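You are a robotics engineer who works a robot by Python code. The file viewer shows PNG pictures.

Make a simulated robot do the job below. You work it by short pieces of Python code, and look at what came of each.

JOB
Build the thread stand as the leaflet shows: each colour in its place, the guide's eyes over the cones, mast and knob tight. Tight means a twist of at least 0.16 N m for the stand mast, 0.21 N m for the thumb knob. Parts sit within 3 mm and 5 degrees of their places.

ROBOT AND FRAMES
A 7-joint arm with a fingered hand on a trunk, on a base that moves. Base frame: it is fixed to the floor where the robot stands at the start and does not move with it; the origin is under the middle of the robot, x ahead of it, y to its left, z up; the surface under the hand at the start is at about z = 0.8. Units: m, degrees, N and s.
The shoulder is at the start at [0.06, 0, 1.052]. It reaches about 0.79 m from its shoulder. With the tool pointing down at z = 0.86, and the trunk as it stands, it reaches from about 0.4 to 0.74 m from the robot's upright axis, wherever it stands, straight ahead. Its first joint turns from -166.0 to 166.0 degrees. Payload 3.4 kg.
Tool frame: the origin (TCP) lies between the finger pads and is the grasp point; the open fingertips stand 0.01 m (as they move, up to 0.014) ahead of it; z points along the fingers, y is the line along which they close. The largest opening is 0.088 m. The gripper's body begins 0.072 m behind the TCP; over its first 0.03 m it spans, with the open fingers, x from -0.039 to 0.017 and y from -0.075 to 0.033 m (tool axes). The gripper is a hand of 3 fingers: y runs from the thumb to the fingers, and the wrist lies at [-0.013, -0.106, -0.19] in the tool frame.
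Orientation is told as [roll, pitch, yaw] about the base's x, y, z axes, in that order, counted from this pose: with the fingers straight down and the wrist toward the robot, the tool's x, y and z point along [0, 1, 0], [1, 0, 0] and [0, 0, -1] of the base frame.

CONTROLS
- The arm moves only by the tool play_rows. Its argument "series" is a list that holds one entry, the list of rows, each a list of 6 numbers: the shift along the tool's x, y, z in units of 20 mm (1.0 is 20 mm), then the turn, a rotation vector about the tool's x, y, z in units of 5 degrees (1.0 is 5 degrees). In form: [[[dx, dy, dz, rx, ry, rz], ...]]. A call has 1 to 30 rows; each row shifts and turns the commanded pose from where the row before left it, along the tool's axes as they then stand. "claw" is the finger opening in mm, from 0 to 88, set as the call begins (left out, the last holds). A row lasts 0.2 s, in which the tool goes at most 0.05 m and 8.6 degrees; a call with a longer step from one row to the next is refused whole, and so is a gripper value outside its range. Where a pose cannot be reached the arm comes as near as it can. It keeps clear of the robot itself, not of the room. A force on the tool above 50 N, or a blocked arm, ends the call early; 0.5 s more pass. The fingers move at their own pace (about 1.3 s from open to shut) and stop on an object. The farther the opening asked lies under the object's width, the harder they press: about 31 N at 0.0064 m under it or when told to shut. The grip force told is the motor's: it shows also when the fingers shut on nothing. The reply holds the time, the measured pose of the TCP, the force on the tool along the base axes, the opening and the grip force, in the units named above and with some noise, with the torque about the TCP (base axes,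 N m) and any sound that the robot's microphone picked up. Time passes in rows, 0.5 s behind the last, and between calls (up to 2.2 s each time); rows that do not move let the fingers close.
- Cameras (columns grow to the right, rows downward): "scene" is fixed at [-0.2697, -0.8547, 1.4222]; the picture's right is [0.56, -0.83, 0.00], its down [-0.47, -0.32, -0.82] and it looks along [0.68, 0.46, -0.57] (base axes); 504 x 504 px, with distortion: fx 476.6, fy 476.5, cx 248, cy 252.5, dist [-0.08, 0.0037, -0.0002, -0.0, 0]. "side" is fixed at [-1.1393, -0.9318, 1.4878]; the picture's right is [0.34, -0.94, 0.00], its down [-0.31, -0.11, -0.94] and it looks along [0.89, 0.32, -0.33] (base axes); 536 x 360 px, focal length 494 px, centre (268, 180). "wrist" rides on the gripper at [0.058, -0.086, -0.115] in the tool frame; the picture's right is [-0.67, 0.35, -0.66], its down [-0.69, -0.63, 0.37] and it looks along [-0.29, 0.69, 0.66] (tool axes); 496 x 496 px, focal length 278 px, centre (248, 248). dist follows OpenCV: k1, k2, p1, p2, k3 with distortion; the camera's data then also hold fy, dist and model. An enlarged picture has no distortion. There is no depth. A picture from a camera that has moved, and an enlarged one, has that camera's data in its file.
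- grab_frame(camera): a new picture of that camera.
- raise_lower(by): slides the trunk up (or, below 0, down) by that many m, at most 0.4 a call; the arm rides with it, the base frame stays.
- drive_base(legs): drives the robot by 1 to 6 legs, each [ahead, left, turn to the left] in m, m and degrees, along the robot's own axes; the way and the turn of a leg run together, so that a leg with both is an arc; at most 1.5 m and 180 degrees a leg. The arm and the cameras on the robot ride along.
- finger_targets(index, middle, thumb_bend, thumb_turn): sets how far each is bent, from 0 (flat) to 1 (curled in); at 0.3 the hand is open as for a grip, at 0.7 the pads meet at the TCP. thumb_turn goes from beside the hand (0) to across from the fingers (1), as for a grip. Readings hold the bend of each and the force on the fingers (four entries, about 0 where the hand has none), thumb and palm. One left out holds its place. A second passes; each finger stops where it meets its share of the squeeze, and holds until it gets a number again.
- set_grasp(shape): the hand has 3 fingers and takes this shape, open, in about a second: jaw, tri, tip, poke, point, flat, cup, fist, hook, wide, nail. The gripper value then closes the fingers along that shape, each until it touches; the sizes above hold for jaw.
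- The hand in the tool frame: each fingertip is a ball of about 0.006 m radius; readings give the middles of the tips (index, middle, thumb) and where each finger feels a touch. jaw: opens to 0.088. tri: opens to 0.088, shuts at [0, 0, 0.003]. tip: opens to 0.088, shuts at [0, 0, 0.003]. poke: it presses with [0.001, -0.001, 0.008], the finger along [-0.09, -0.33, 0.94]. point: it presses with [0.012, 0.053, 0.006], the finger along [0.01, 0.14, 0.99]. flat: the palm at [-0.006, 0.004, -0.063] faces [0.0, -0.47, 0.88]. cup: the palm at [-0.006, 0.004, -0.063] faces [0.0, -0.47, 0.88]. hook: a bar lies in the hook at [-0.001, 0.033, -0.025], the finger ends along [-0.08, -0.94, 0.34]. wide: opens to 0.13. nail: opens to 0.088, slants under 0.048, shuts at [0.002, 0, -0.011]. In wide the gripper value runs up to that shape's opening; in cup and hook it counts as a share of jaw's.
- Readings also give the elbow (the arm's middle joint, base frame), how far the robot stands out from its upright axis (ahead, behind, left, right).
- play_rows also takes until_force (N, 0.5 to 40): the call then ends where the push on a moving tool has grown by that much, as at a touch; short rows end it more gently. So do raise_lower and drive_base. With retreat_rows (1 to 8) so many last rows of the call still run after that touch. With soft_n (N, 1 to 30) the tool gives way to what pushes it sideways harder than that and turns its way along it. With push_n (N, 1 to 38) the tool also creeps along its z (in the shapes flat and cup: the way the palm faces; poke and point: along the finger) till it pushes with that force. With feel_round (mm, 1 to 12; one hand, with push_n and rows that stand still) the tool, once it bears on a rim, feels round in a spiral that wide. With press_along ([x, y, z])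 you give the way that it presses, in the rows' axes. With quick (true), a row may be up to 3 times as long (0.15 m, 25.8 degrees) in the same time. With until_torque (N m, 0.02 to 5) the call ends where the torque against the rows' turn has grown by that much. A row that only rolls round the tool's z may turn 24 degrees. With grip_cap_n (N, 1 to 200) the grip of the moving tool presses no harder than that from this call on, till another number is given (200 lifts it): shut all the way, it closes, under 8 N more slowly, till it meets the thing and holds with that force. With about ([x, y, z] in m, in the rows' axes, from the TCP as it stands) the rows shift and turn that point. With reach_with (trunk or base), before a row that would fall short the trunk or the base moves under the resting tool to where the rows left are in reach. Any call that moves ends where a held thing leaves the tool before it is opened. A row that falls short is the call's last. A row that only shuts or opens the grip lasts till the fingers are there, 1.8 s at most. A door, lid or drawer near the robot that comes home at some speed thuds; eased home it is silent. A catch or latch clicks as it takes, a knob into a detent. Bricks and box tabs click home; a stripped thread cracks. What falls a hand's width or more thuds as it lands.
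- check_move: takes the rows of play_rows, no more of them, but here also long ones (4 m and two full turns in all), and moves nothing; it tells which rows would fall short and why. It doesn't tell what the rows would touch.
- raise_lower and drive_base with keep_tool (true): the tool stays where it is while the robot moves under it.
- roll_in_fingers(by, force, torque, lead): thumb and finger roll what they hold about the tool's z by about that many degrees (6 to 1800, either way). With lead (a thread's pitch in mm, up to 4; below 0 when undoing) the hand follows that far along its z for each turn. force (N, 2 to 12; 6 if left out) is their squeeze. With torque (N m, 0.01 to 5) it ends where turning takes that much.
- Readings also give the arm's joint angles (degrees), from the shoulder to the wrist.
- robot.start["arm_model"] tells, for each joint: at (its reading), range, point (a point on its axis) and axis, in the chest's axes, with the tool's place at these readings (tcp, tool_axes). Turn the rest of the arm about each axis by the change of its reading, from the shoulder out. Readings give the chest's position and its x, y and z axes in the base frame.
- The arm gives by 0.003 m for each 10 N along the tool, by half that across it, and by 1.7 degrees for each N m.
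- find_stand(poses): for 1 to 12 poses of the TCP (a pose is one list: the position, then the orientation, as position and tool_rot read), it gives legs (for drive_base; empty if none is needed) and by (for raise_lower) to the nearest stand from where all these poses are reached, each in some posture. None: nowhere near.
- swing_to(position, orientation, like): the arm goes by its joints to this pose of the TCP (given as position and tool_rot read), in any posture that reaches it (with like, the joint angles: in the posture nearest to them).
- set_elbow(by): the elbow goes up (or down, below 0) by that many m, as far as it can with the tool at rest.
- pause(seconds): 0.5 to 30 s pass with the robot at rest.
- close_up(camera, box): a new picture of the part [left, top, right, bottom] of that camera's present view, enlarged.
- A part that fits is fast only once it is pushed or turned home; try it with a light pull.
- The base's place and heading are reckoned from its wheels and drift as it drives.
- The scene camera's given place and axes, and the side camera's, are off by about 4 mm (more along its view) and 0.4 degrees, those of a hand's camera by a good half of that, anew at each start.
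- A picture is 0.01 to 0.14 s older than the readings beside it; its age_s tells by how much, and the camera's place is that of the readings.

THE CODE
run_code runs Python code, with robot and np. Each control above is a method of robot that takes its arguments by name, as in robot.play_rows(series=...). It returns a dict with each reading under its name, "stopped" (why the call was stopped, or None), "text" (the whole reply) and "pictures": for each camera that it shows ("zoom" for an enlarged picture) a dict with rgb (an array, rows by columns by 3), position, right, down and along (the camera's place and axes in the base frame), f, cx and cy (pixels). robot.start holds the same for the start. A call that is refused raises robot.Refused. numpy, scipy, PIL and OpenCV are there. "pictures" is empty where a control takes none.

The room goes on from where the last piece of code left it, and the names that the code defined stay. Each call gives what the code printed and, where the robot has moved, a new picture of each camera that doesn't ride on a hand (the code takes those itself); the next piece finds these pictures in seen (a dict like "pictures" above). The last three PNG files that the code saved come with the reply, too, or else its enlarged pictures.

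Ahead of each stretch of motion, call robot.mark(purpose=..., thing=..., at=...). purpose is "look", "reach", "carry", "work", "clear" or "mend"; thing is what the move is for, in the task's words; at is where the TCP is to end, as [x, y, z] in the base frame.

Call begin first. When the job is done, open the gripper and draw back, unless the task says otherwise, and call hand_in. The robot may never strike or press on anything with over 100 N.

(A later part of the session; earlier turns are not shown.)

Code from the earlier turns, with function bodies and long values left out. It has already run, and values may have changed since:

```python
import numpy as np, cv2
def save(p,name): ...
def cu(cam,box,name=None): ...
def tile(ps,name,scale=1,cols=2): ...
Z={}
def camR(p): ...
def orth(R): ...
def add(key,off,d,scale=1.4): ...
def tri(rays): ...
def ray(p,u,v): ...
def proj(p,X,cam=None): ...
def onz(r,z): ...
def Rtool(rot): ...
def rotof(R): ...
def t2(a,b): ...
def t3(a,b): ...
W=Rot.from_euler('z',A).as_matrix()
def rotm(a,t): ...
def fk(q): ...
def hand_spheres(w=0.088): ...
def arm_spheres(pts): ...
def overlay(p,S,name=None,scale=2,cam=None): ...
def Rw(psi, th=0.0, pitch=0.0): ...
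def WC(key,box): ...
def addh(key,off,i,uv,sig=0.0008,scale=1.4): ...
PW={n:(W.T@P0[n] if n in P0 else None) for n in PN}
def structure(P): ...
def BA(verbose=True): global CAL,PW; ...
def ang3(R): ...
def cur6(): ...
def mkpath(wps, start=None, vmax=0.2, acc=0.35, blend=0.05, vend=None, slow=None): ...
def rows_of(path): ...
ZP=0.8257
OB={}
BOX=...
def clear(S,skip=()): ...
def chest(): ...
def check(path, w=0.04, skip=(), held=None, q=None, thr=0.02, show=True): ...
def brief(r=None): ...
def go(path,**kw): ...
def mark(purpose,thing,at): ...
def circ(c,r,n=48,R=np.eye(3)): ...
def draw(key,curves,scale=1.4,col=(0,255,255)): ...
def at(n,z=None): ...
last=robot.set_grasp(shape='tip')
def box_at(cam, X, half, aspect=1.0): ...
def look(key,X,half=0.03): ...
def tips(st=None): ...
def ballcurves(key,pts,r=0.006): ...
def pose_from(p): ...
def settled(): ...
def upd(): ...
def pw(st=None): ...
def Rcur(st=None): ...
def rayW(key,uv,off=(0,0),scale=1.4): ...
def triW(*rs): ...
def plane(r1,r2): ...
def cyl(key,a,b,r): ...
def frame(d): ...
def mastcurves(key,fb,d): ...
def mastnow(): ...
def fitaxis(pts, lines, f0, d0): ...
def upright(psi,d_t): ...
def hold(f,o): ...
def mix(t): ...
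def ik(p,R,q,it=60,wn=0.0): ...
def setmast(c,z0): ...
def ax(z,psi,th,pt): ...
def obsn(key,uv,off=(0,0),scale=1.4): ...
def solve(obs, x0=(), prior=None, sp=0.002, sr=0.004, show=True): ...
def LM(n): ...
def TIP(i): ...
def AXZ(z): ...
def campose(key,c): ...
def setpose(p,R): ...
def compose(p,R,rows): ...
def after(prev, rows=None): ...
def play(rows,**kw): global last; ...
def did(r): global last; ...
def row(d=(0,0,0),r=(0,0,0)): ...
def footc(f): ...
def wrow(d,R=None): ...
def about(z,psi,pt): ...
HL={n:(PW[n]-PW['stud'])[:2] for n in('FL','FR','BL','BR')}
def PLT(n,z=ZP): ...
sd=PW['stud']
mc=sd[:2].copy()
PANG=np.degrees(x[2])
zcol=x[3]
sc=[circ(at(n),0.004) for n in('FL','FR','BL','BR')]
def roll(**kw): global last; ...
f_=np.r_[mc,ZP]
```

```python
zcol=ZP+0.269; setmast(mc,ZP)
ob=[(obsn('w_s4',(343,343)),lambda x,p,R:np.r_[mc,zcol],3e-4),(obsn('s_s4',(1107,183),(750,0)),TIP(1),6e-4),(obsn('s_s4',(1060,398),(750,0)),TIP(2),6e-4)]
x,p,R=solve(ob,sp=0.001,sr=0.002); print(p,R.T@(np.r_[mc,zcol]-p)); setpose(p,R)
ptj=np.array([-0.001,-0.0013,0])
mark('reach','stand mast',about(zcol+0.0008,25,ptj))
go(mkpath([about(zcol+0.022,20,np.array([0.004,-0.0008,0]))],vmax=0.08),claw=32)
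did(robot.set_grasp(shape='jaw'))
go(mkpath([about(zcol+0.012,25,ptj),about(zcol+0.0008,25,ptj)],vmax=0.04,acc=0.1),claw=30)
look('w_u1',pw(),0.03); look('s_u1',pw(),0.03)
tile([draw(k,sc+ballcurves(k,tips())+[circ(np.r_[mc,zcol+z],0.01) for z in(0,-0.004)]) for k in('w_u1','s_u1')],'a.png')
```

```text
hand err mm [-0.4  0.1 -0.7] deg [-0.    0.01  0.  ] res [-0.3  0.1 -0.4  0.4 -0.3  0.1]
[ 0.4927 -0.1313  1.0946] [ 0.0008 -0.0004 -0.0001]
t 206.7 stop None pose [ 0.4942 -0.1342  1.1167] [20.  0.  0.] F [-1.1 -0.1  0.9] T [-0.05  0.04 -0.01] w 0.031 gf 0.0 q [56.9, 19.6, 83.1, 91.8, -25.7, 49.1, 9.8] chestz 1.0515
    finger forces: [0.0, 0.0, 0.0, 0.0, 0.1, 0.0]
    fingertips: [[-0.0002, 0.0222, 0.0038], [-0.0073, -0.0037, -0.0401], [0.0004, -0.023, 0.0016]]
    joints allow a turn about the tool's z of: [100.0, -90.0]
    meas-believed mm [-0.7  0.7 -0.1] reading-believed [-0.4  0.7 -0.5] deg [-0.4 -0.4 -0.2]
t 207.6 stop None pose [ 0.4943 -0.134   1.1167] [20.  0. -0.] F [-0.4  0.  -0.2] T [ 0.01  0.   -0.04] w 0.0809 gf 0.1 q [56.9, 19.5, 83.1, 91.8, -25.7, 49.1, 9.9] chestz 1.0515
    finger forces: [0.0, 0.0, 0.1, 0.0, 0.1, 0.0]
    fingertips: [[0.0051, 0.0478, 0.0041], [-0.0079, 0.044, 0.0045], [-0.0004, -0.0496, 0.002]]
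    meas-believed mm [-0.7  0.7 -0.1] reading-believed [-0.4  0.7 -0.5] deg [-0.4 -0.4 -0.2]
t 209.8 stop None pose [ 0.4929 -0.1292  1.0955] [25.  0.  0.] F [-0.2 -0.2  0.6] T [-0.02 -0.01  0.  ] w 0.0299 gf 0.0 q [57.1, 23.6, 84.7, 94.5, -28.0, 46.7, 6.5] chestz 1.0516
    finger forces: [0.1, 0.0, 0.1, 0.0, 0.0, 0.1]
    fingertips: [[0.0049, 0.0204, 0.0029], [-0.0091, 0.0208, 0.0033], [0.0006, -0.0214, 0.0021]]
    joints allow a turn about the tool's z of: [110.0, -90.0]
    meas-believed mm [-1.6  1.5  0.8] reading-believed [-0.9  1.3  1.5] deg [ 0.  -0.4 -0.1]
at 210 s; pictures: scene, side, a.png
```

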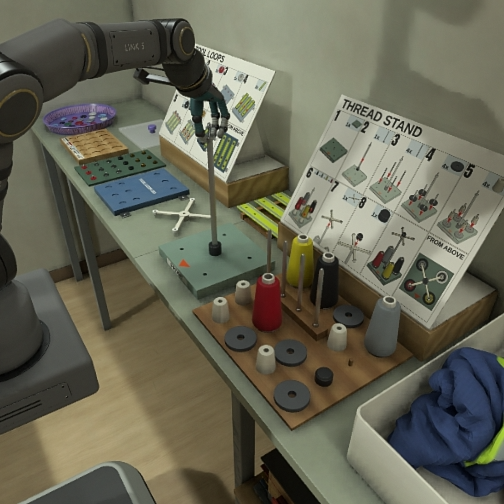

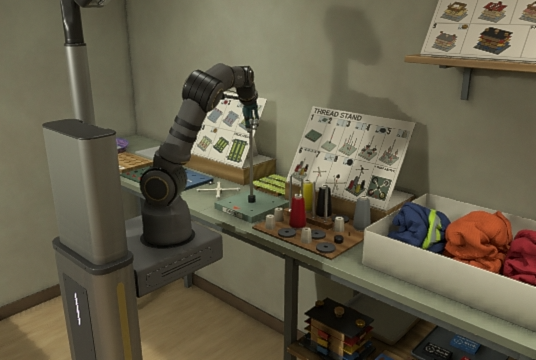

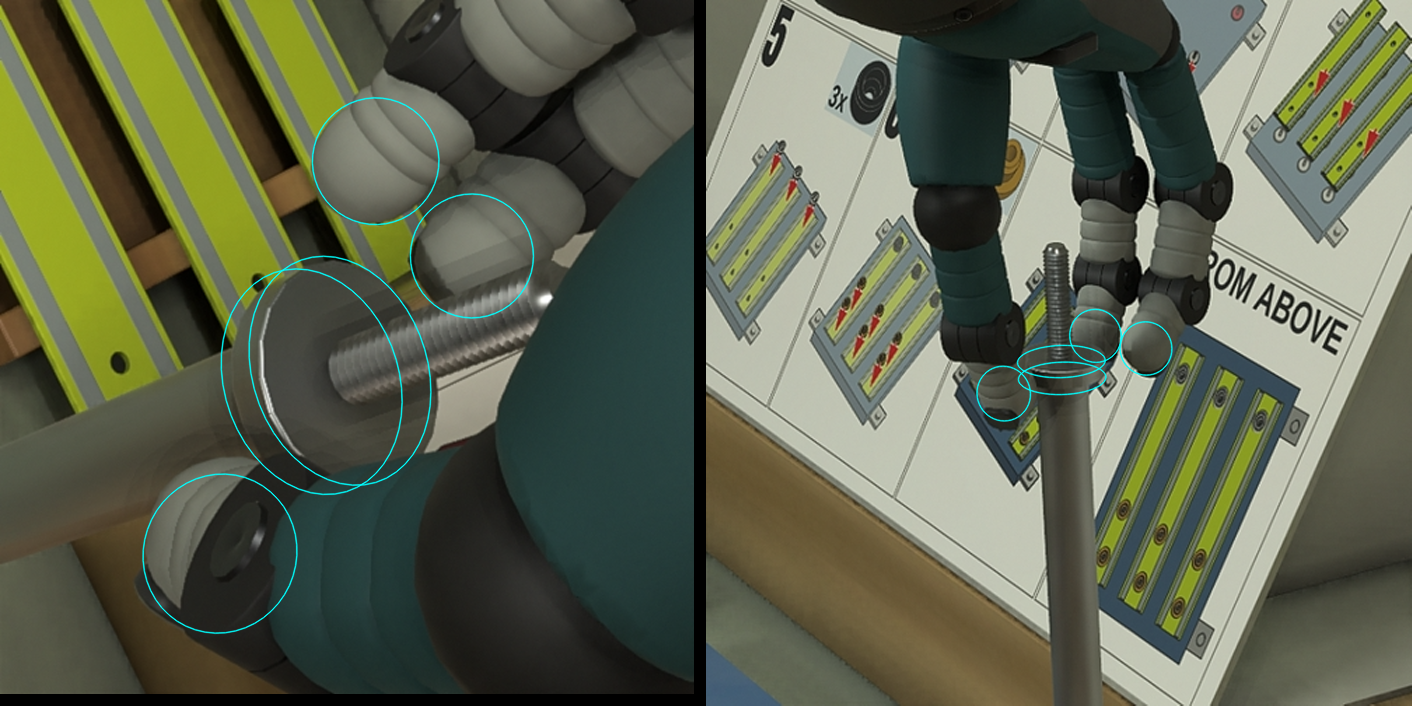

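```python
mark('work','stand mast',pw())
play([[0]*6]*3,claw=0,grip_cap_n=28)
look('w_u2',pw(),0.03); look('s_u2',pw(),0.03)
tile([draw(k,sc+ballcurves(k,tips())+[circ(np.r_[mc,zcol+z],0.01) for z in(0,-0.004)]) for k in('w_u2','s_u2')],'a.png')
```

```text
t 211.6 stop None pose [ 0.4929 -0.1292  1.0955] [25.  0.  0.] F [-4.7  1.8 -0.4] T [ 0.03 -0.02  0.03] w 0.0104 gf 22.6 q [57.1, 23.6, 84.7, 94.6, -27.9, 46.6, 6.5] chestz 1.0516
    mean force: [-0.16, 0.84, 0.12]
    finger forces: [7.3, 9.6, 0.0, 0.1, 15.9, 0.0]
    fingertips: [[0.0089, 0.0038, 0.0019], [-0.0085, 0.0099, 0.0029], [0.0013, -0.0147, 0.0024]]
    touch: [[0.0062, 0.0038, 0.0017], [-0.0067, 0.0066, 0.0025], [-0.0001, -0.0112, 0.0017]]
    joints allow a turn about the tool's z of: [110.0, -90.0]
    meas-believed mm [-0.7  1.7  2.1] reading-believed [-1.   1.4  0.7] deg [ 0.  -0.4 -0.1]
at 212 s; pictures: scene, side, a.png
```

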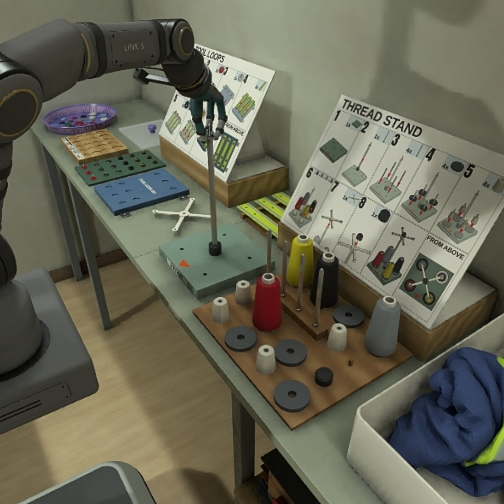

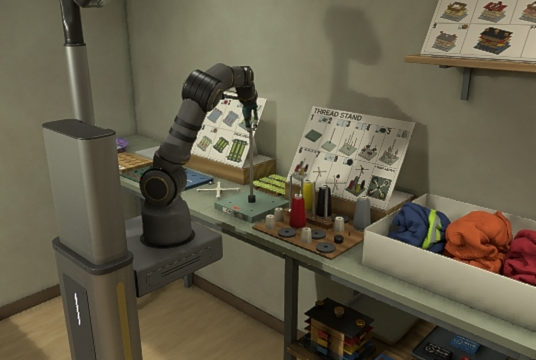

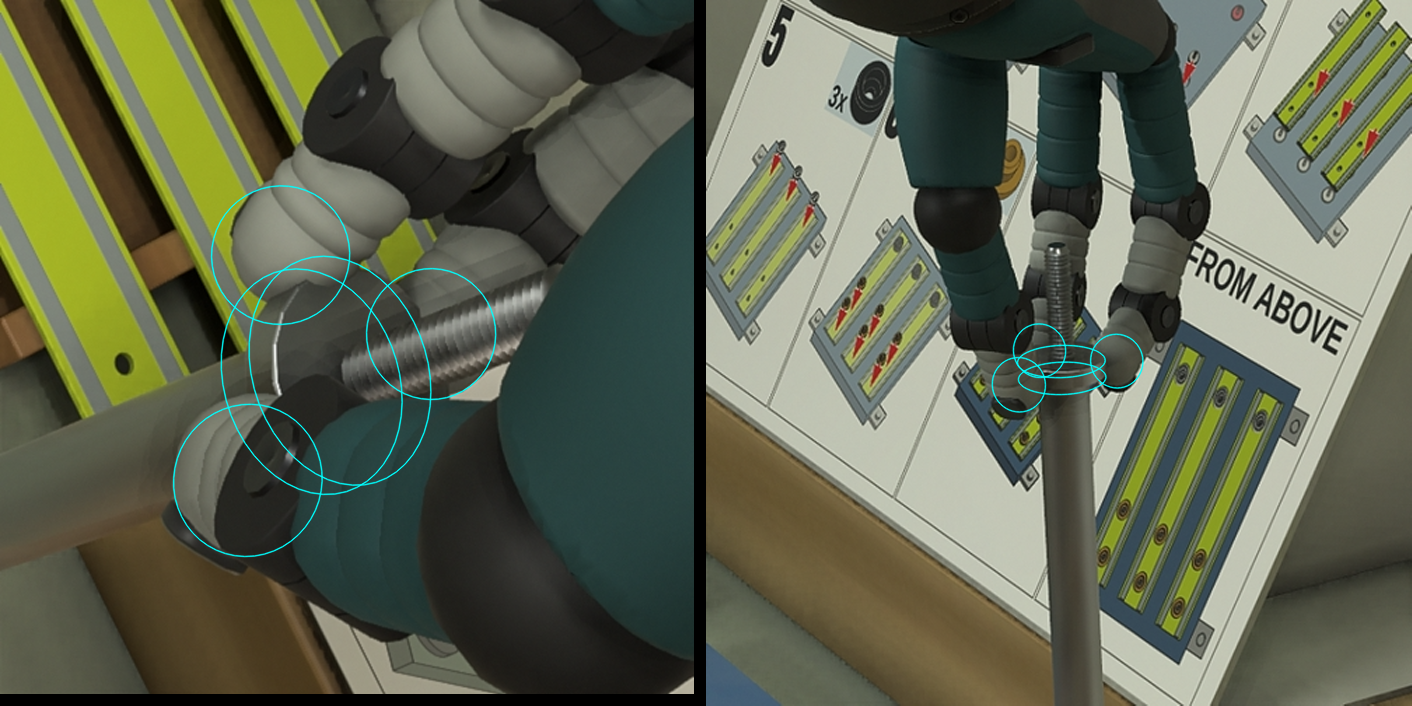

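```python
play([row(r=(0,0,4))]*8,until_torque=0.24,about=[-0.001,-0.0013,0.0])
look('w_u3',pw(),0.03); look('s_u3',pw(),0.03)
tile([draw(k,sc+ballcurves(k,tips())+[circ(np.r_[mc,zcol+z],0.01) for z in(0,-0.004)]) for k in('w_u3','s_u3')],'a.png')
```

```text
t 213.8 stop None pose [ 0.4966 -0.1273  1.0929] [-7.   0.5 -0.2] F [6.1 5.3 0. ] T [0.01 0.01 0.02] w 0.0 gf 27.9 q [38.4, 12.4, 66.1, 94.5, -38.1, 51.9, 47.2] chestz 1.0498
    finger forces: [0.0, 0.1, 0.0, 0.0, 0.1, 0.0]
    fingertips: [[0.0046, -0.0018, 0.0026], [-0.0088, 0.0021, 0.0036], [-0.0006, 0.0028, -0.0027]]
    joints allow a turn about the tool's z of: [80.0, -120.0]
    meas-believed mm [-0.7  1.7  2.1] reading-believed [-2.1  2.   3. ] deg [ 0.  -0.4 -0.1]
at 214 s; pictures: scene, side, a.png
```

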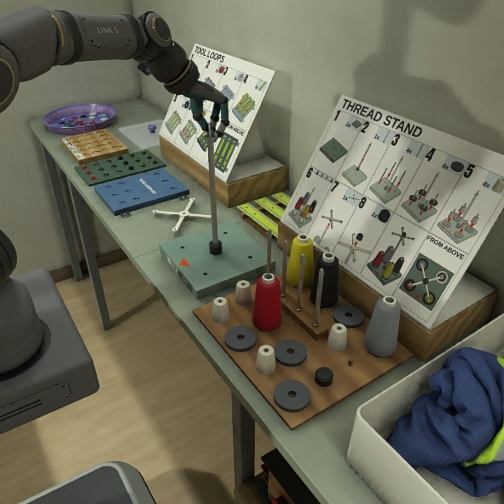

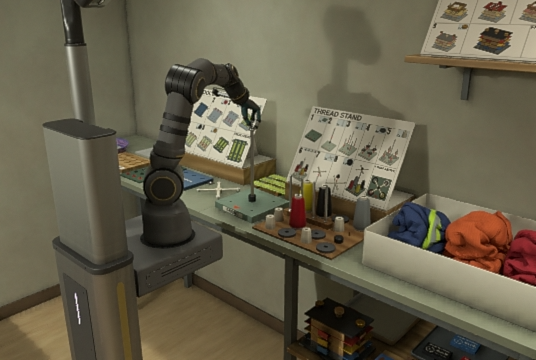

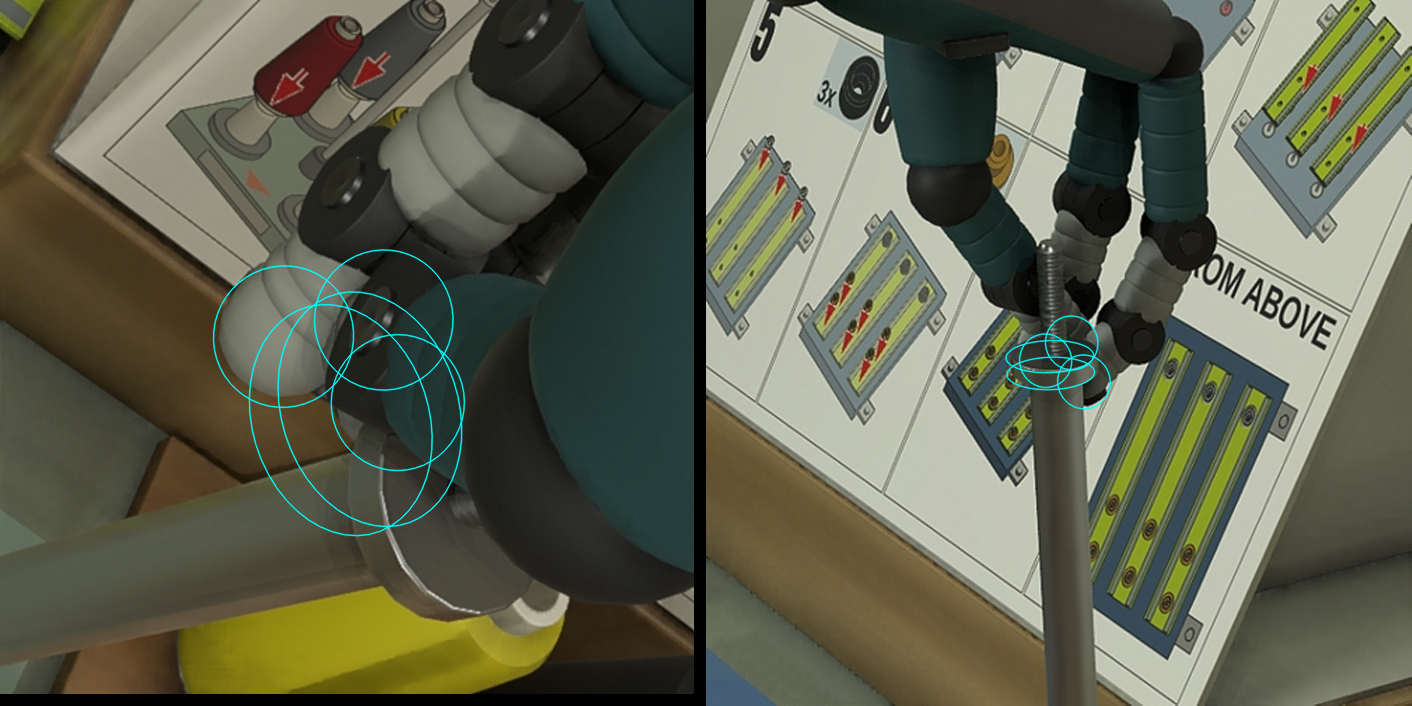

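```python
look('s_v1',at('stud',0.83),0.13); look('d_v1',at('stud',0.83),0.08); look('d_v2',pw(),0.03); look('w_v1',at('stud',0.84),0.13)
ct,e=triW(rayW('w_u3',(467,507)),rayW('s_u3',(1056,362),(706,0))); print(ct,e,Rcur().T@(ct-pw()))
tile([draw(k,sc+ballcurves(k,tips())+[circ(np.r_[mc,zcol+z],0.01) for z in(0,-0.004)]) for k in('s_v1','d_v1','w_v1','d_v2')],'a.png')
```

```text
[ 0.4879 -0.141   1.0975] [0.18 0.18] [-0.0146 -0.0069 -0.0047]
at 214 s; pictures: a.png
```

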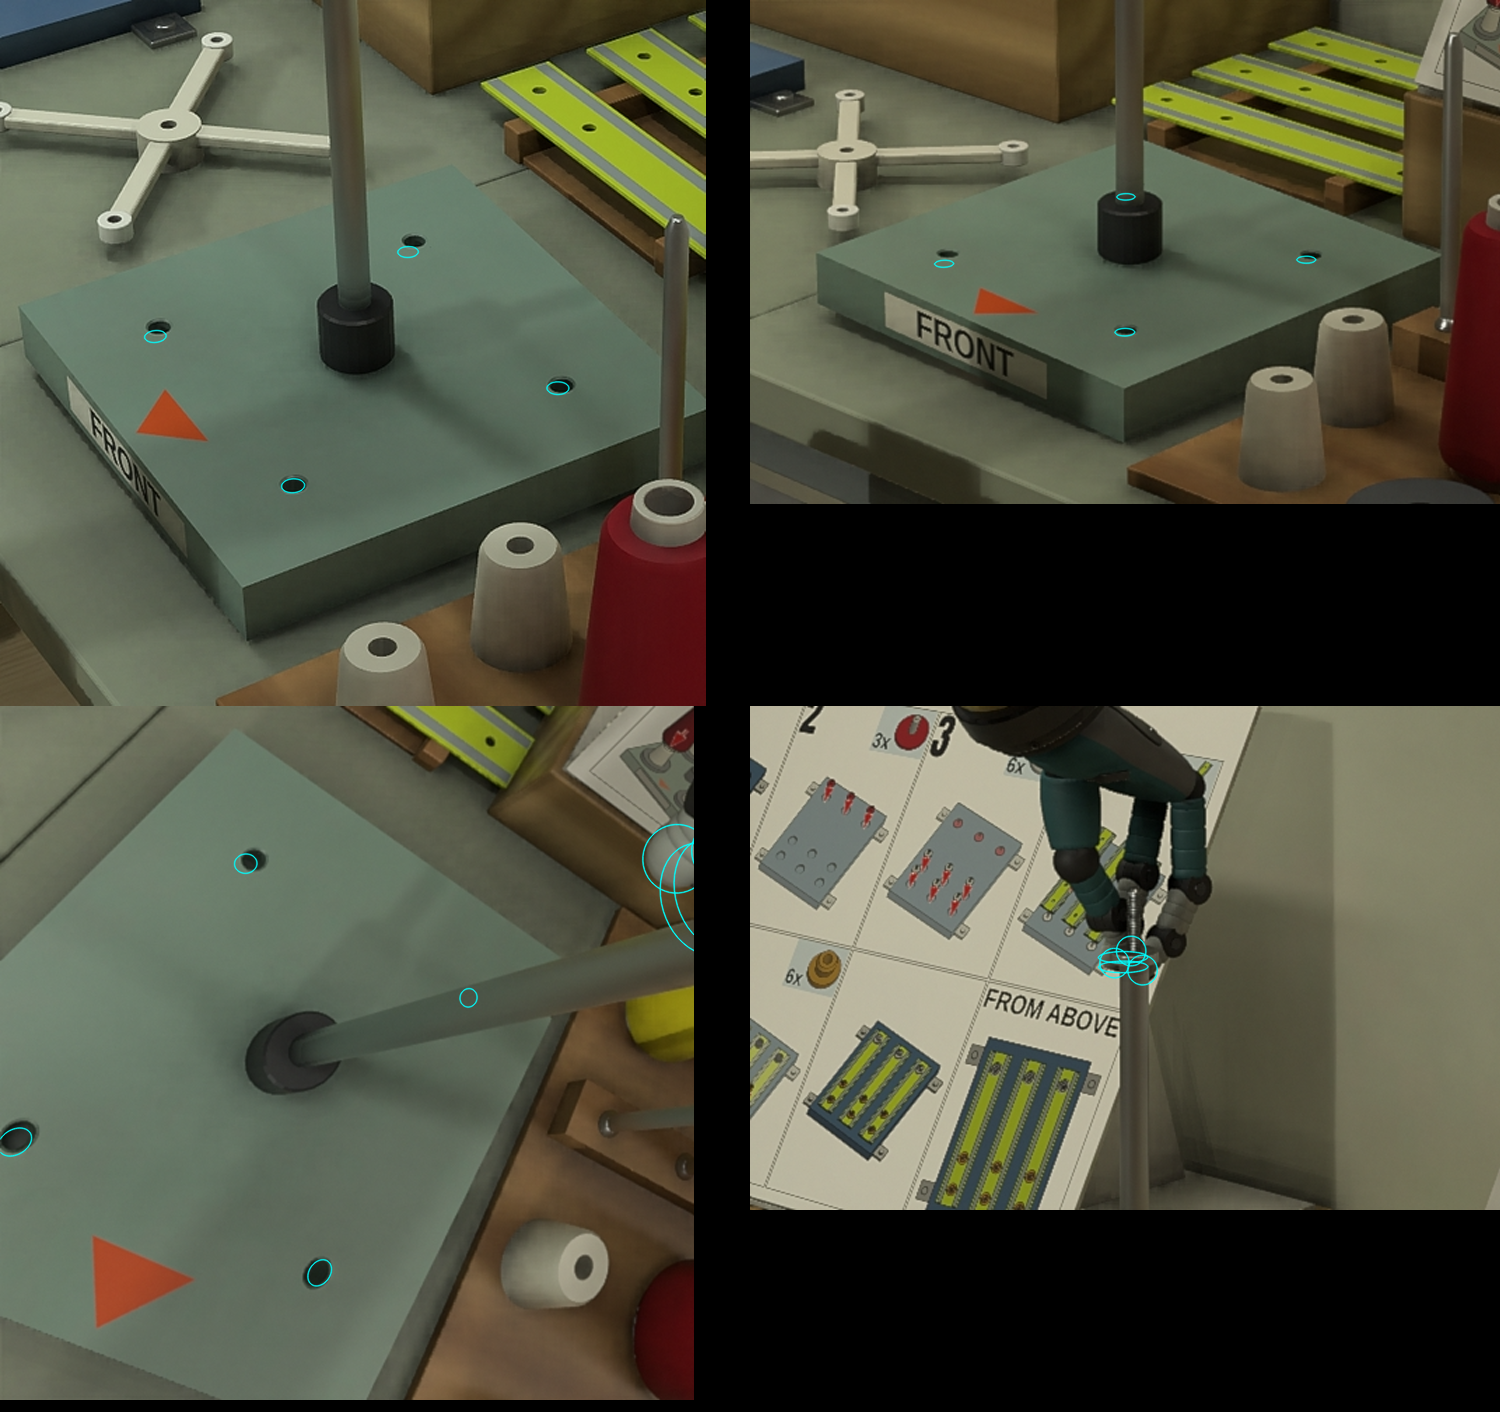

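```python
c0=cur6(); tg=c0[:3]+[0.008,0.022,0]
mark('mend','stand mast',tg)
go(mkpath([[*tg,*c0[3:]]],vmax=0.016,acc=0.05))
look('s_v3',at('stud',0.83),0.09); look('w_v3',at('stud',0.84),0.11); look('s_v4',pw(),0.03); look('w_v4',pw(),0.045)
tile([draw(k,sc+ballcurves(k,tips())+[circ(np.r_[mc,zcol+z],0.01) for z in(0,-0.004)]) for k in('s_v3','w_v3','s_v4','w_v4')],'a.png')
```

```text
t 216.1 stop stopped in row 9: the held thing left the tool; the commanded pose is now the measured one pose [ 0.5024 -0.112   1.0935] [-7.   0.4 -0.2] F [ 1.9  4.4 -0.7] T [ 0.04 -0.02  0.03] w 0.0 gf 27.9 q [31.6, 16.2, 63.6, 91.3, -43.2, 54.8, 51.3] chestz 1.0515
    finger forces: [0.0, 0.0, 0.0, 0.1, 0.1, 0.1]
    fingertips: [[0.0045, -0.0031, 0.0022], [-0.0108, 0.0007, 0.0024], [-0.0021, 0.002, -0.0019]]
    joints allow a turn about the tool's z of: [80.0, -120.0]
    stopped in row 9: the held thing left the tool; the commanded pose is now the measured one
    meas-believed mm [-0.7  1.7  2.1] reading-believed [-2.7  2.6  0.8] deg [ 0.  -0.4 -0.1]
at 216 s; pictures: scene, side, a.png
```

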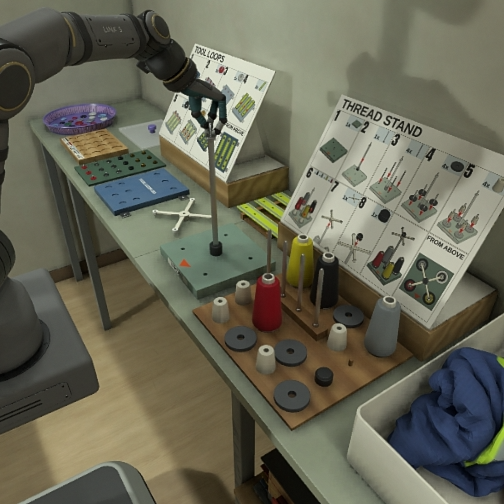

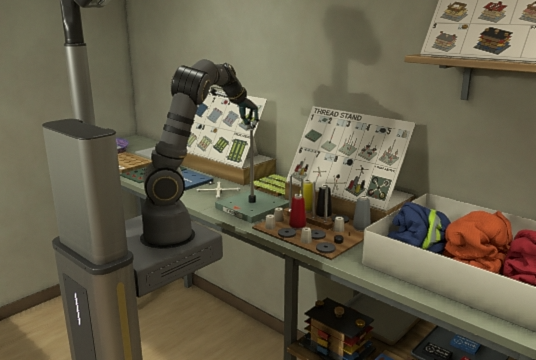

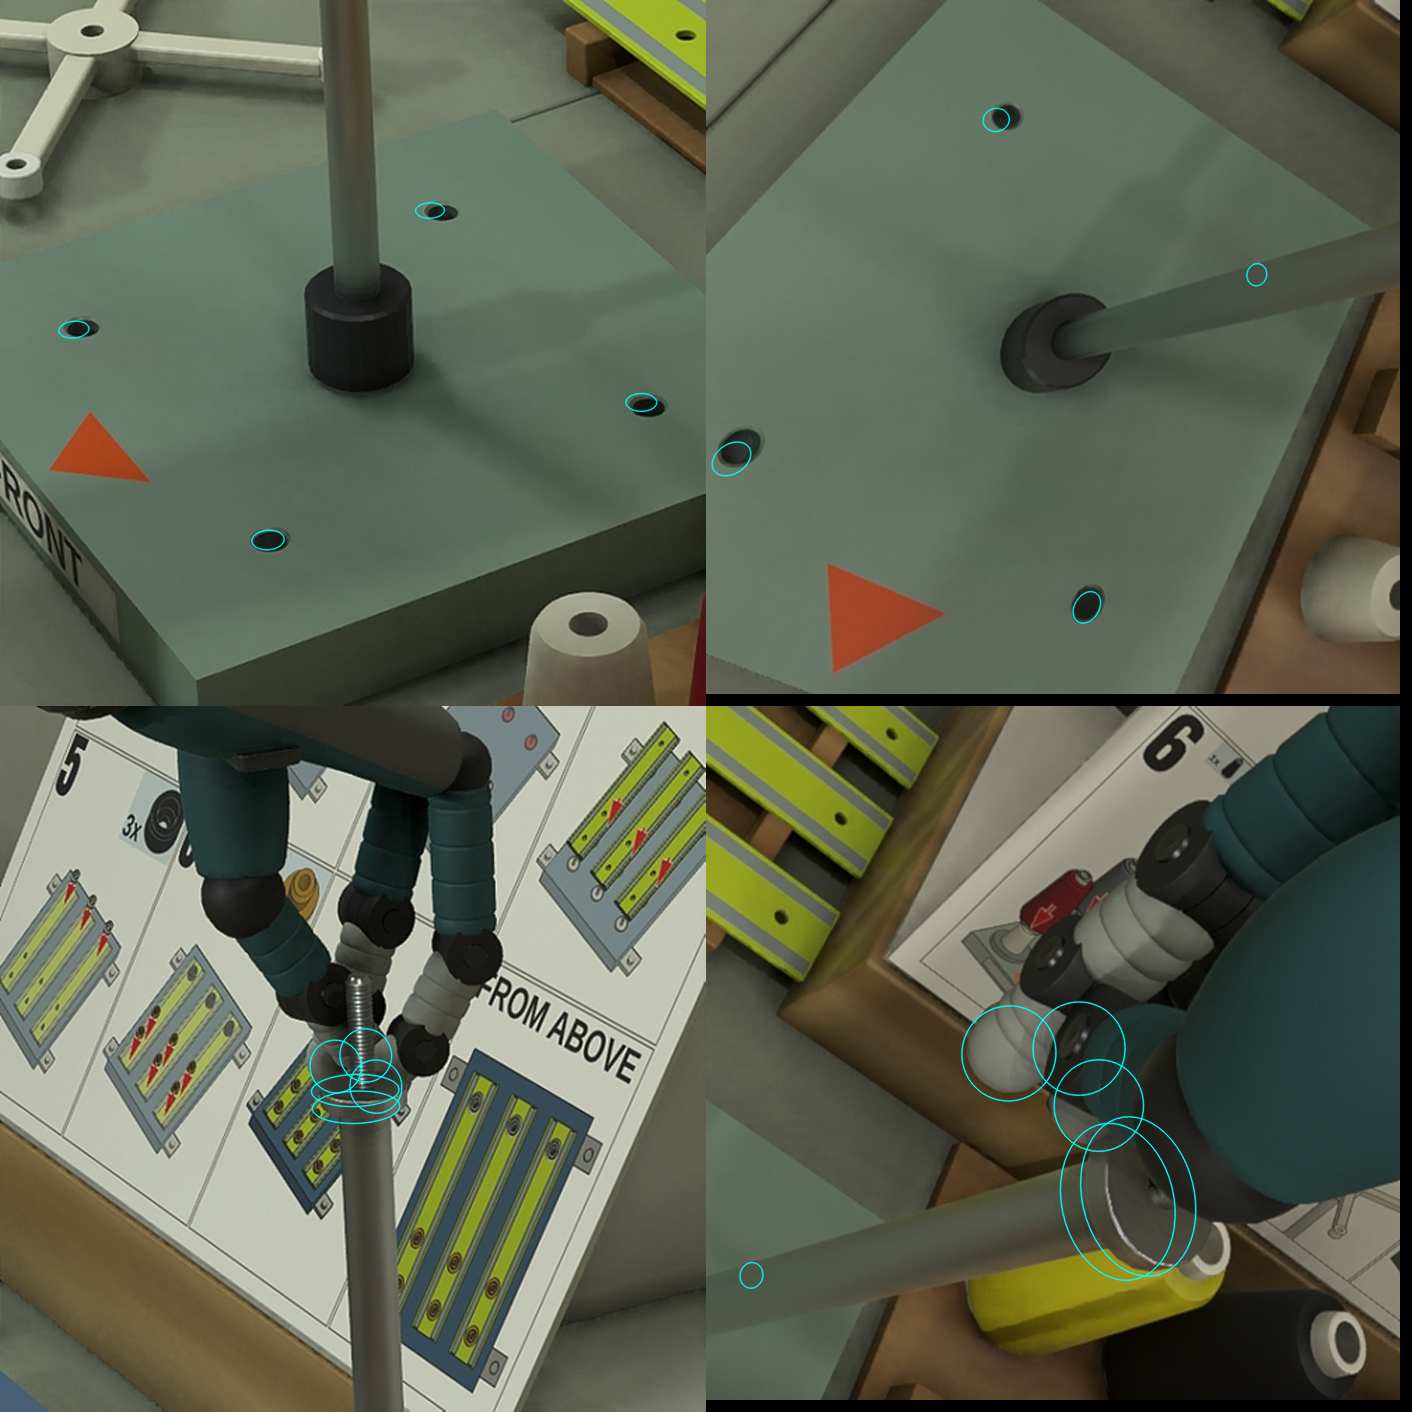

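```python
def setplate(x):
    global sd,mc,PANG,sc
    for n in HL: PW[n]=PLT(n)(x,0,0)
    PW['stud']=np.r_[x[:2],0.8396]; sd=PW['stud']; mc=sd[:2].copy(); PANG=np.degrees(x[2]); setmast(mc,ZP)
    BOX['plate']=((mc[0]-0.098,mc[1]-0.098,0.8),(mc[0]+0.098,mc[1]+0.098,ZP)); sc=[circ(at(n),0.004) for n in('FL','FR','BL','BR')]
    print('plate',mc,PANG)
ob=[(obsn('s_v3',uv),PLT(n),2e-4) for n,uv in dict(FL=(82,328),BL=(442,212.5),BR=(648,407),FR=(270,541)).items()]
x,_,_=solve(ob,[*mc,0]); setplate(x); OB.pop('stud',None)
m_=last['meas']; setpose((m_[:3]+W.T@np.array(last['position']))/2+[0.001,-0.001,0],Rw(*m_[3:]))
THm=-45; ZF=ZP+0.0145; ptf=np.array([-0.001,-0.0012,0.003])
def axp(z,psi,th,pt): return [*(np.r_[mc,z]-Rw(psi,th)@np.array(pt)),psi,th]
c0=cur6(); g=axp(ZF,5,THm,ptf); pre=axp(ZF+0.012,5,THm,ptf+[0,0,0.0]); pre[1]+=0.006
wps=[[c0[0]+0.003,c0[1]+0.035,c0[2],-5,-3],[mc[0],mc[1]+0.075,1.0,0,-28],[mc[0],mc[1]+0.04,0.885,5,THm],g]
path=mkpath(wps,vmax=0.18,acc=0.3,blend=[0.02,0.07,0.03],slow=(0.02,0.05))
check(path[:5],0.005,thr=0.03); check(path,0.044,thr=0.03); print(robot.check_move(series=[rows_of(path)])['text'])
orb=mkpath([axp(ZF,ps,THm,ptf) for ps in(-5,-15,-25,-35,-45)],start=np.r_[g,0]); check(orb,0.028,thr=0.03,q=check(path,show=False),skip=('mfoot',))
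```

```text
hand err mm [0. 0. 0.] deg [0. 0. 0.] res [ 0.2  0.  -0.1 -0.  -0.1  0.   0.  -0. ]
plate [ 0.4933 -0.1323] -1.8954715413871184
rows 4 ikerr 0.0 qend [ 14  24  56  86 -56  64  56] margin 51.0 {'mcol': (4, 0), 'mast': (8, 0), 'mtop': (11, 0)}
rows 16 ikerr 0.0 qend [-22  45  16 100 -89  62  77] margin 44.0 {'plate': (4, 15), 'mfoot': (6, 15), 'mast': (14, 15), 'mcol': (16, 0), 'mtop': (23, 0), 'table': (28, 15)}
every row is in reach
fingertips at the last pose, as now bent (base frame): [[0.403, -0.308, 0.837], [0.403, -0.32, 0.846], [0.407, -0.311, 0.844]]
rows 10 ikerr 0.0 qend [-36  74 -12  43 -35  94  66] margin 21.0 {'plate': (4, 3), 'mast': (6, 9), 'table': (28, 3)}
at 216 s; pictures: scene, side
```

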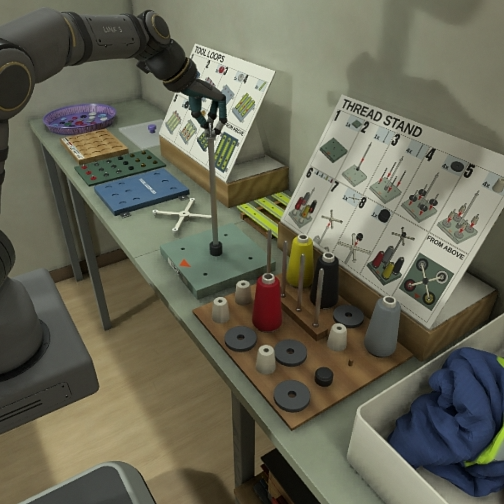

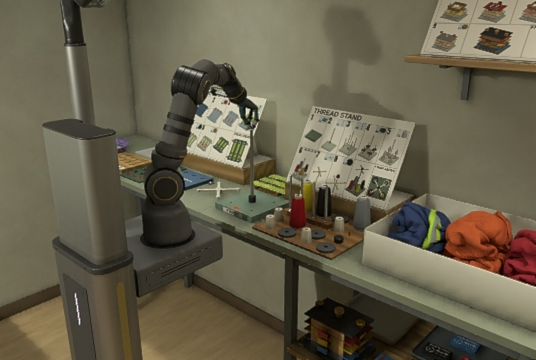

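```python
g=axp(ZF,15,THm,ptf); pre=axp(ZF+0.008,15,THm,ptf)
wps=[[c0[0]+0.003,c0[1]+0.035,c0[2],-5,-3],[mc[0]-0.01,mc[1]+0.075,1.0,5,-28],[mc[0]-0.01,mc[1]+0.04,0.89,15,THm],pre]
path=mkpath(wps,vmax=0.18,acc=0.3,blend=[0.02,0.07,0.03],slow=(0.02,0.05))
check(path,0.044,thr=0.03)
mark('reach','stand mast',g)
go(path,claw=46)
look('s_x1',at('stud',0.84),0.04); look('w_x1',at('stud',0.84),0.05); look('d_x1',at('stud',0.84),0.04); Z['w_x1b']=cu('wrist',[0,0,496,496]); Z['w_x1b']['st']=dict(last)
def footc(f): return [circ(f+[0,0,0.024],0.013),circ(f+[0,0,0.023],0.014),circ(f+[0,0,0.001],0.014)]
f_=np.r_[mc,ZP]
tile([draw(k,sc+ballcurves(k,tips())+footc(f_)) for k in('s_x1','w_x1','d_x1','w_x1b')],'a.png')
```

```text
rows 16 ikerr 0.0 qend [-16  41  21 108 -99  57  78] margin 39.0 {'mfoot': (6, 15), 'plate': (12, 15), 'mast': (14, 15), 'mcol': (16, 0), 'mtop': (23, 0)}
t 220.0 stop None pose [ 0.4938 -0.1293  0.8496] [ 15. -45.  -0.] F [ 0.3  0.4 -0.5] T [0.01 0.02 0.01] w 0.0448 gf 0.0 q [-4.1, 45.1, 35.1, 108.0, -105.2, 64.8, 76.4] chestz 1.0516
    finger forces: [0.0, 0.1, 0.0, 0.1, 0.0, 0.0]
    fingertips: [[0.0056, 0.0291, 0.0029], [-0.0091, 0.0297, 0.0032], [-0.0001, -0.0296, 0.0026]]
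    joints allow a turn about the tool's z of: [110.0, -140.0]
    meas-believed mm [-1.5  1.1 -1.8] reading-believed [-1.  -0.2 -0.5] deg [-0.3  0.2 -0. ]
at 220 s; pictures: scene, side, a.png
```

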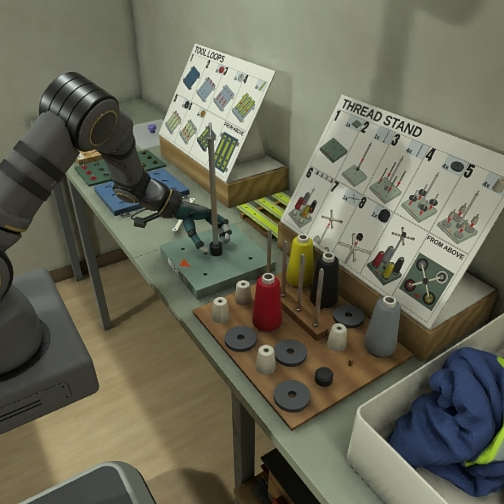

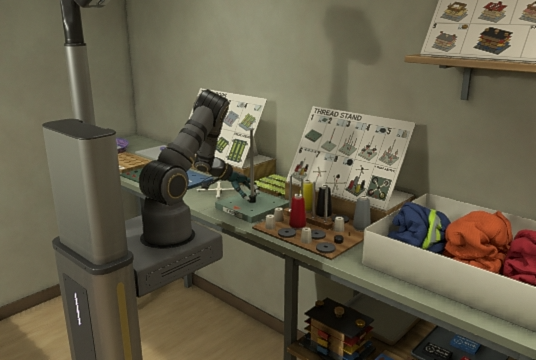

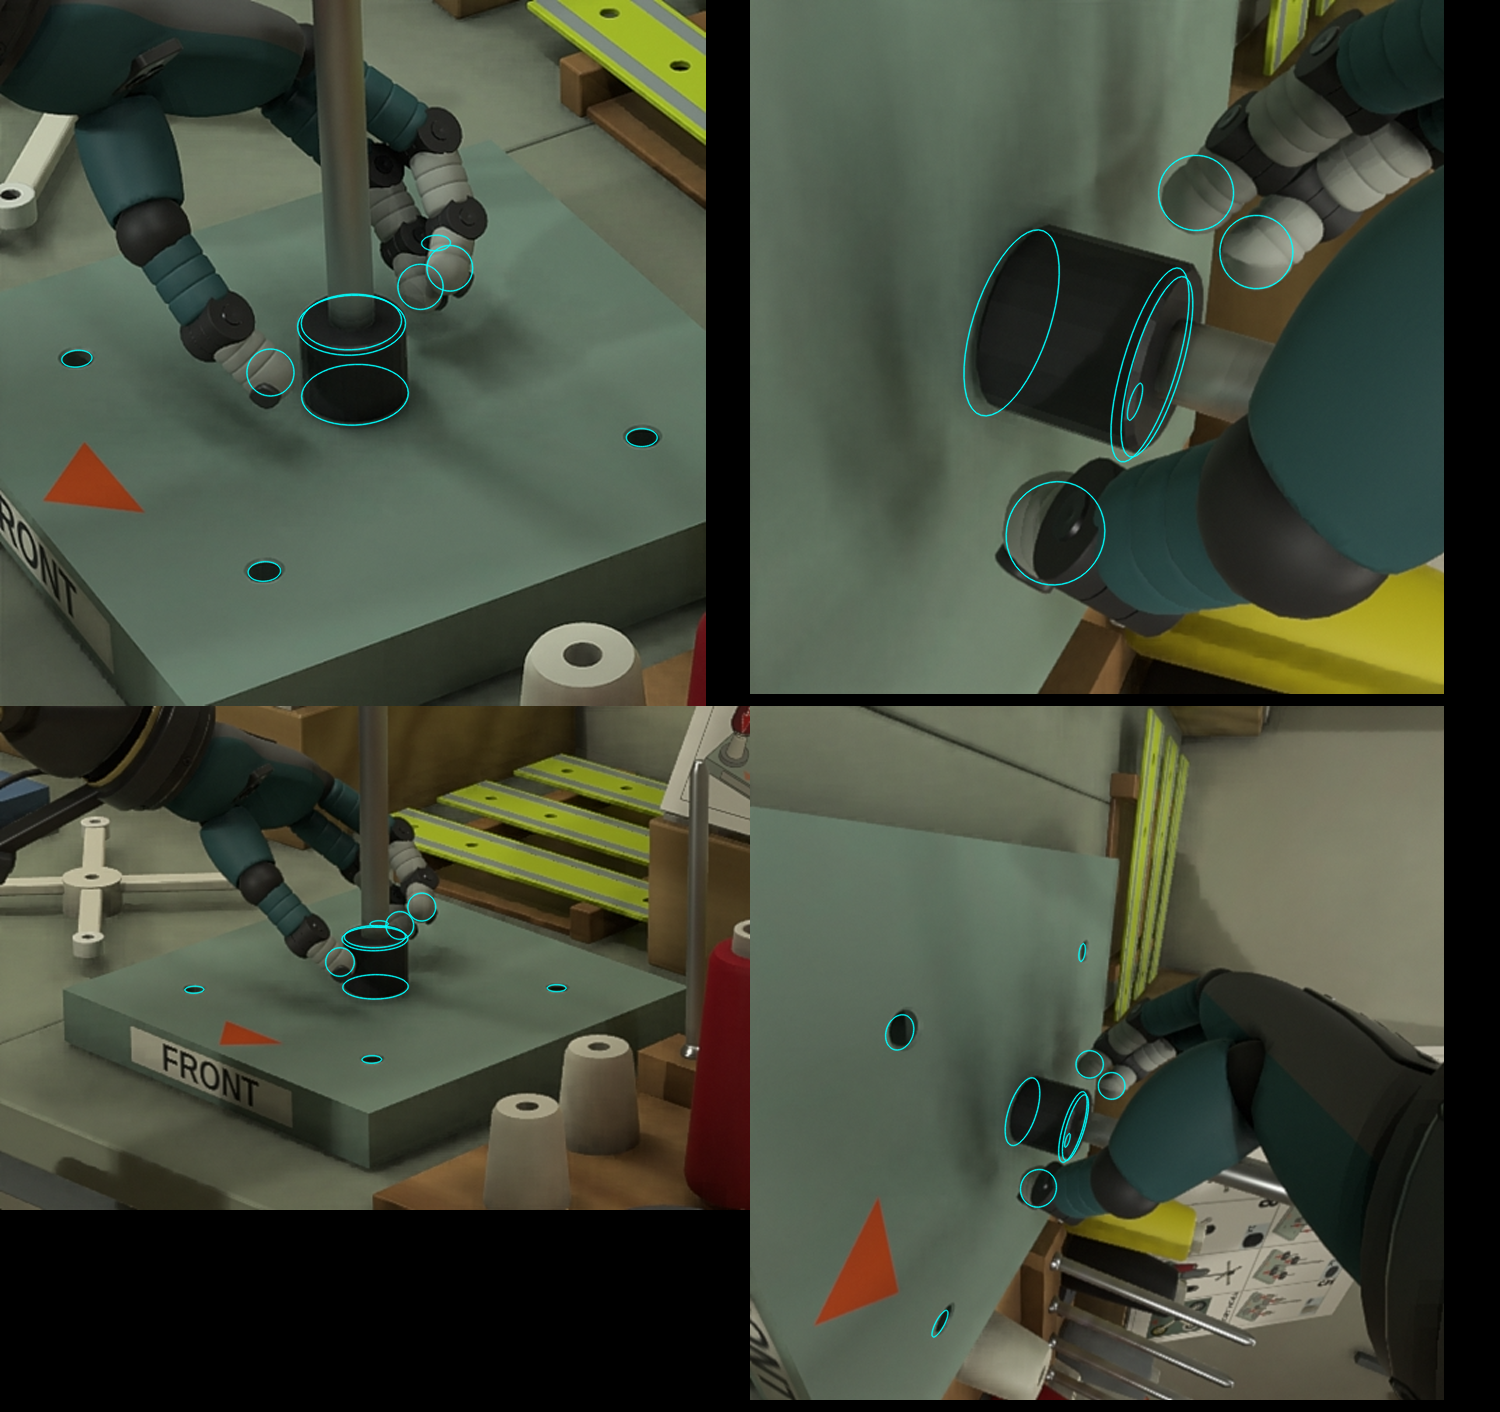

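```python
ob=[(obsn('w_x1',(1162,360),(750,0)),lambda x,p,R:np.r_[mc,ZP+0.024],3e-4),(obsn('w_x1b',(903,1029),(750,706)),LM('FL'),4e-4),(obsn('w_x1b',(1085,949),(750,706)),LM('BL'),8e-4),(obsn('w_x1b',(943,1320),(750,706)),LM('FR'),8e-4),
(obsn('s_x1',(268,373)),TIP(2),5e-4),(obsn('s_x1',(448,269)),TIP(1),5e-4),(obsn('s_x1',(419,289)),TIP(0),5e-4)]
x,p,R=solve(ob); setpose(p,R)
go(mkpath([g],vmax=0.04),claw=38)
mark('work','stand mast',g)
play([[0]*6]*2,claw=0,grip_cap_n=18)
look('s_x2',at('stud',0.84),0.04); look('w_x2',at('stud',0.84),0.04)
tile([draw(k,sc+ballcurves(k,tips())+footc(f_)) for k in('s_x2','w_x2')],'a.png')
```

```text
hand err mm [-0.9 -0.5  0. ] deg [-0.07  0.05 -0.06] res [-0.  -0.1 -0.   0.1 -0.9  1.  -0.5 -0.1  0.1  0.3 -0.   0.3 -0.1 -0. ]
t 220.9 stop None pose [ 0.4938 -0.1293  0.8416] [ 15. -45.   0.] F [0.1 0.9 0. ] T [0.05 0.02 0.01] w 0.0379 gf 0.1 q [-4.6, 46.4, 34.5, 107.4, -106.0, 64.9, 77.1] chestz 1.0517
    finger forces: [0.1, 0.0, 0.1, 0.0, 0.0, 0.0]
    fingertips: [[0.0054, 0.0243, 0.0033], [-0.0092, 0.0238, 0.0027], [0.0002, -0.0256, 0.0017]]
    joints allow a turn about the tool's z of: [110.0, -140.0]
    meas-believed mm [-0.7  1.9  0.5] reading-believed [-0.7  1.1 -0. ] deg [-0.2  0.1  0.1]
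t 223.0 stop None pose [ 0.4938 -0.1293  0.8416] [ 15. -45.   0.] F [ 0.4 -1.8  0. ] T [ 0.   -0.03  0.03] w 0.0191 gf 15.5 q [-4.6, 46.5, 34.4, 107.4, -106.1, 64.8, 77.1] chestz 1.0517
    mean force: [-0.08, -0.16, 0.06]
    finger forces: [8.8, 4.3, 0.0, 0.0, 13.4, 0.1]
    fingertips: [[0.0055, 0.0137, 0.0032], [-0.01, 0.0143, 0.0033], [0.0001, -0.0195, 0.0023]]
    touch: [[0.0042, 0.011, 0.0027], [-0.0071, 0.0115, 0.0025], [0.0, -0.0151, 0.0016]]
    joints allow a turn about the tool's z of: [110.0, -140.0]
    meas-believed mm [-0.7  0.5 -1.2] reading-believed [ 0.7 -0.9 -0.1] deg [-0.2  0.1  0.1]
at 223 s; pictures: scene, side, a.png
```

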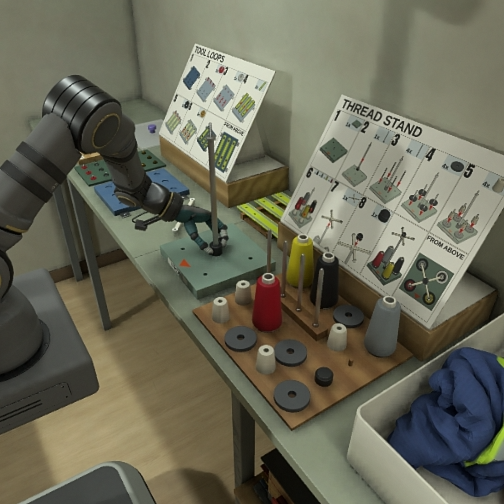

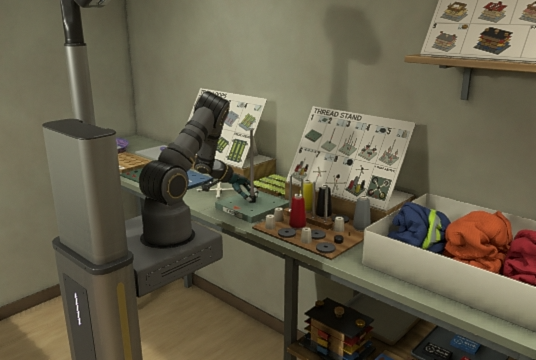

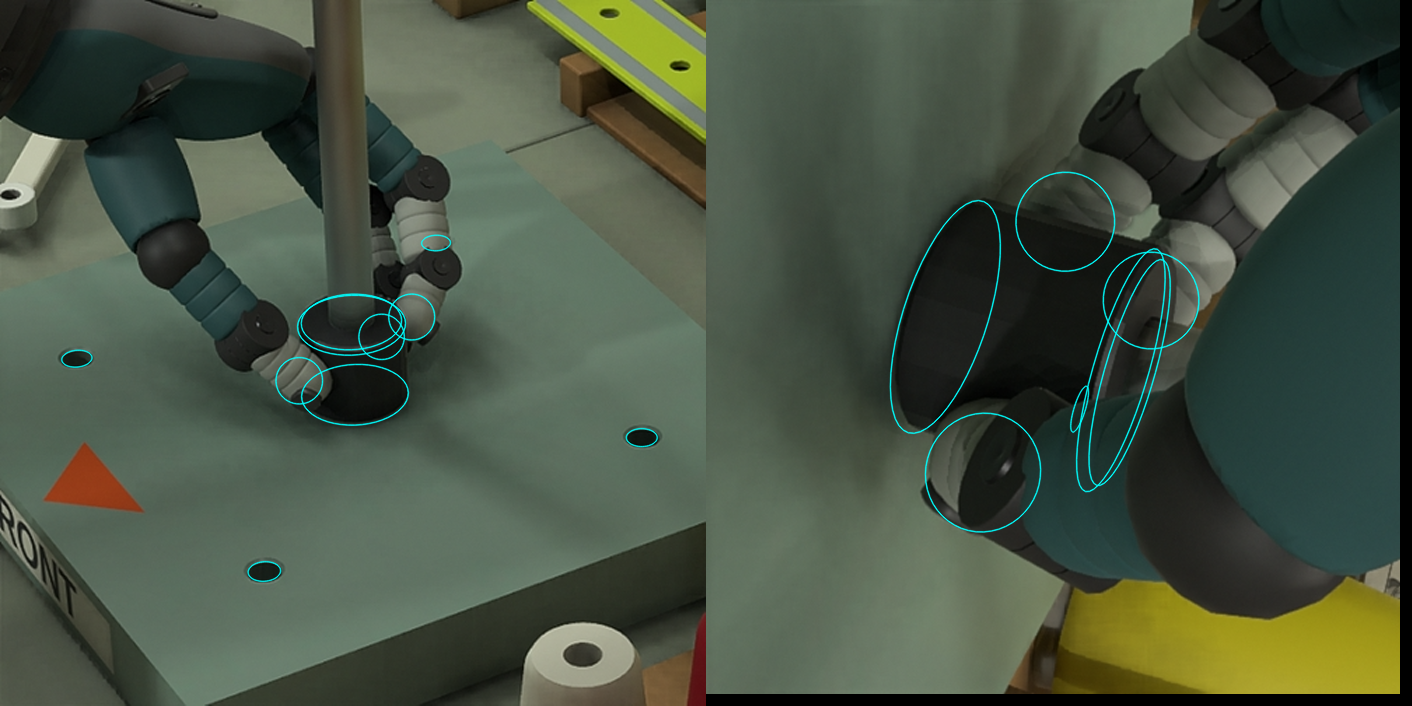

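```python
def tz():
    F=W.T@np.array(last['ft_force']); T=W.T@np.array(last['ft_torque']); return (T+np.cross(pw()-np.r_[mc,pw()[2]],F))[2]
def orbit(dpsi,n,**kw):
    c0=cur6(); pt=Rcur().T@(np.r_[mc,c0[2]]-c0[:3])
    path=np.array([[*(np.r_[mc,c0[2]]-Rw(c0[3]+dpsi*i/n,*c0[4:])@pt),c0[3]+dpsi*i/n,*c0[4:]] for i in range(n+1)])
    go(path,**kw); print('    torque about the mast',round(tz(),3))
orbit(-16,4,until_torque=0.26)
look('s_x3',at('stud',0.84),0.04); look('w_x3',at('stud',0.84),0.04)
tile([draw(k,sc+ballcurves(k,tips())+footc(f_)) for k in('s_x3','w_x3')],'a.png')
```

```text
t 224.3 stop None pose [ 0.4946 -0.1295  0.8416] [ -1. -45.   0.] F [-0.3 -0.4  0.4] T [ 0.01 -0.06  0.19] w 0.0176 gf 17.8 q [-8.9, 52.7, 34.0, 95.0, -94.8, 75.2, 76.7] chestz 1.0517
    finger forces: [13.1, 5.5, 0.1, 0.0, 18.6, 0.0]
    fingertips: [[0.0051, 0.0126, 0.0036], [-0.0091, 0.0142, 0.0036], [-0.0027, -0.0187, 0.0031]]
    touch: [[0.005, 0.0105, 0.0035], [-0.0065, 0.0093, 0.0025], [-0.0006, -0.0159, 0.002]]
    joints allow a turn about the tool's z of: [80.0, -120.0]
    meas-believed mm [-0.   1.5 -1. ] reading-believed [ 0.3  0.3 -0.3] deg [ 0.1  0.3 -0.3]
    torque about the mast 0.19
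at 224 s; pictures: scene, side, a.png
```

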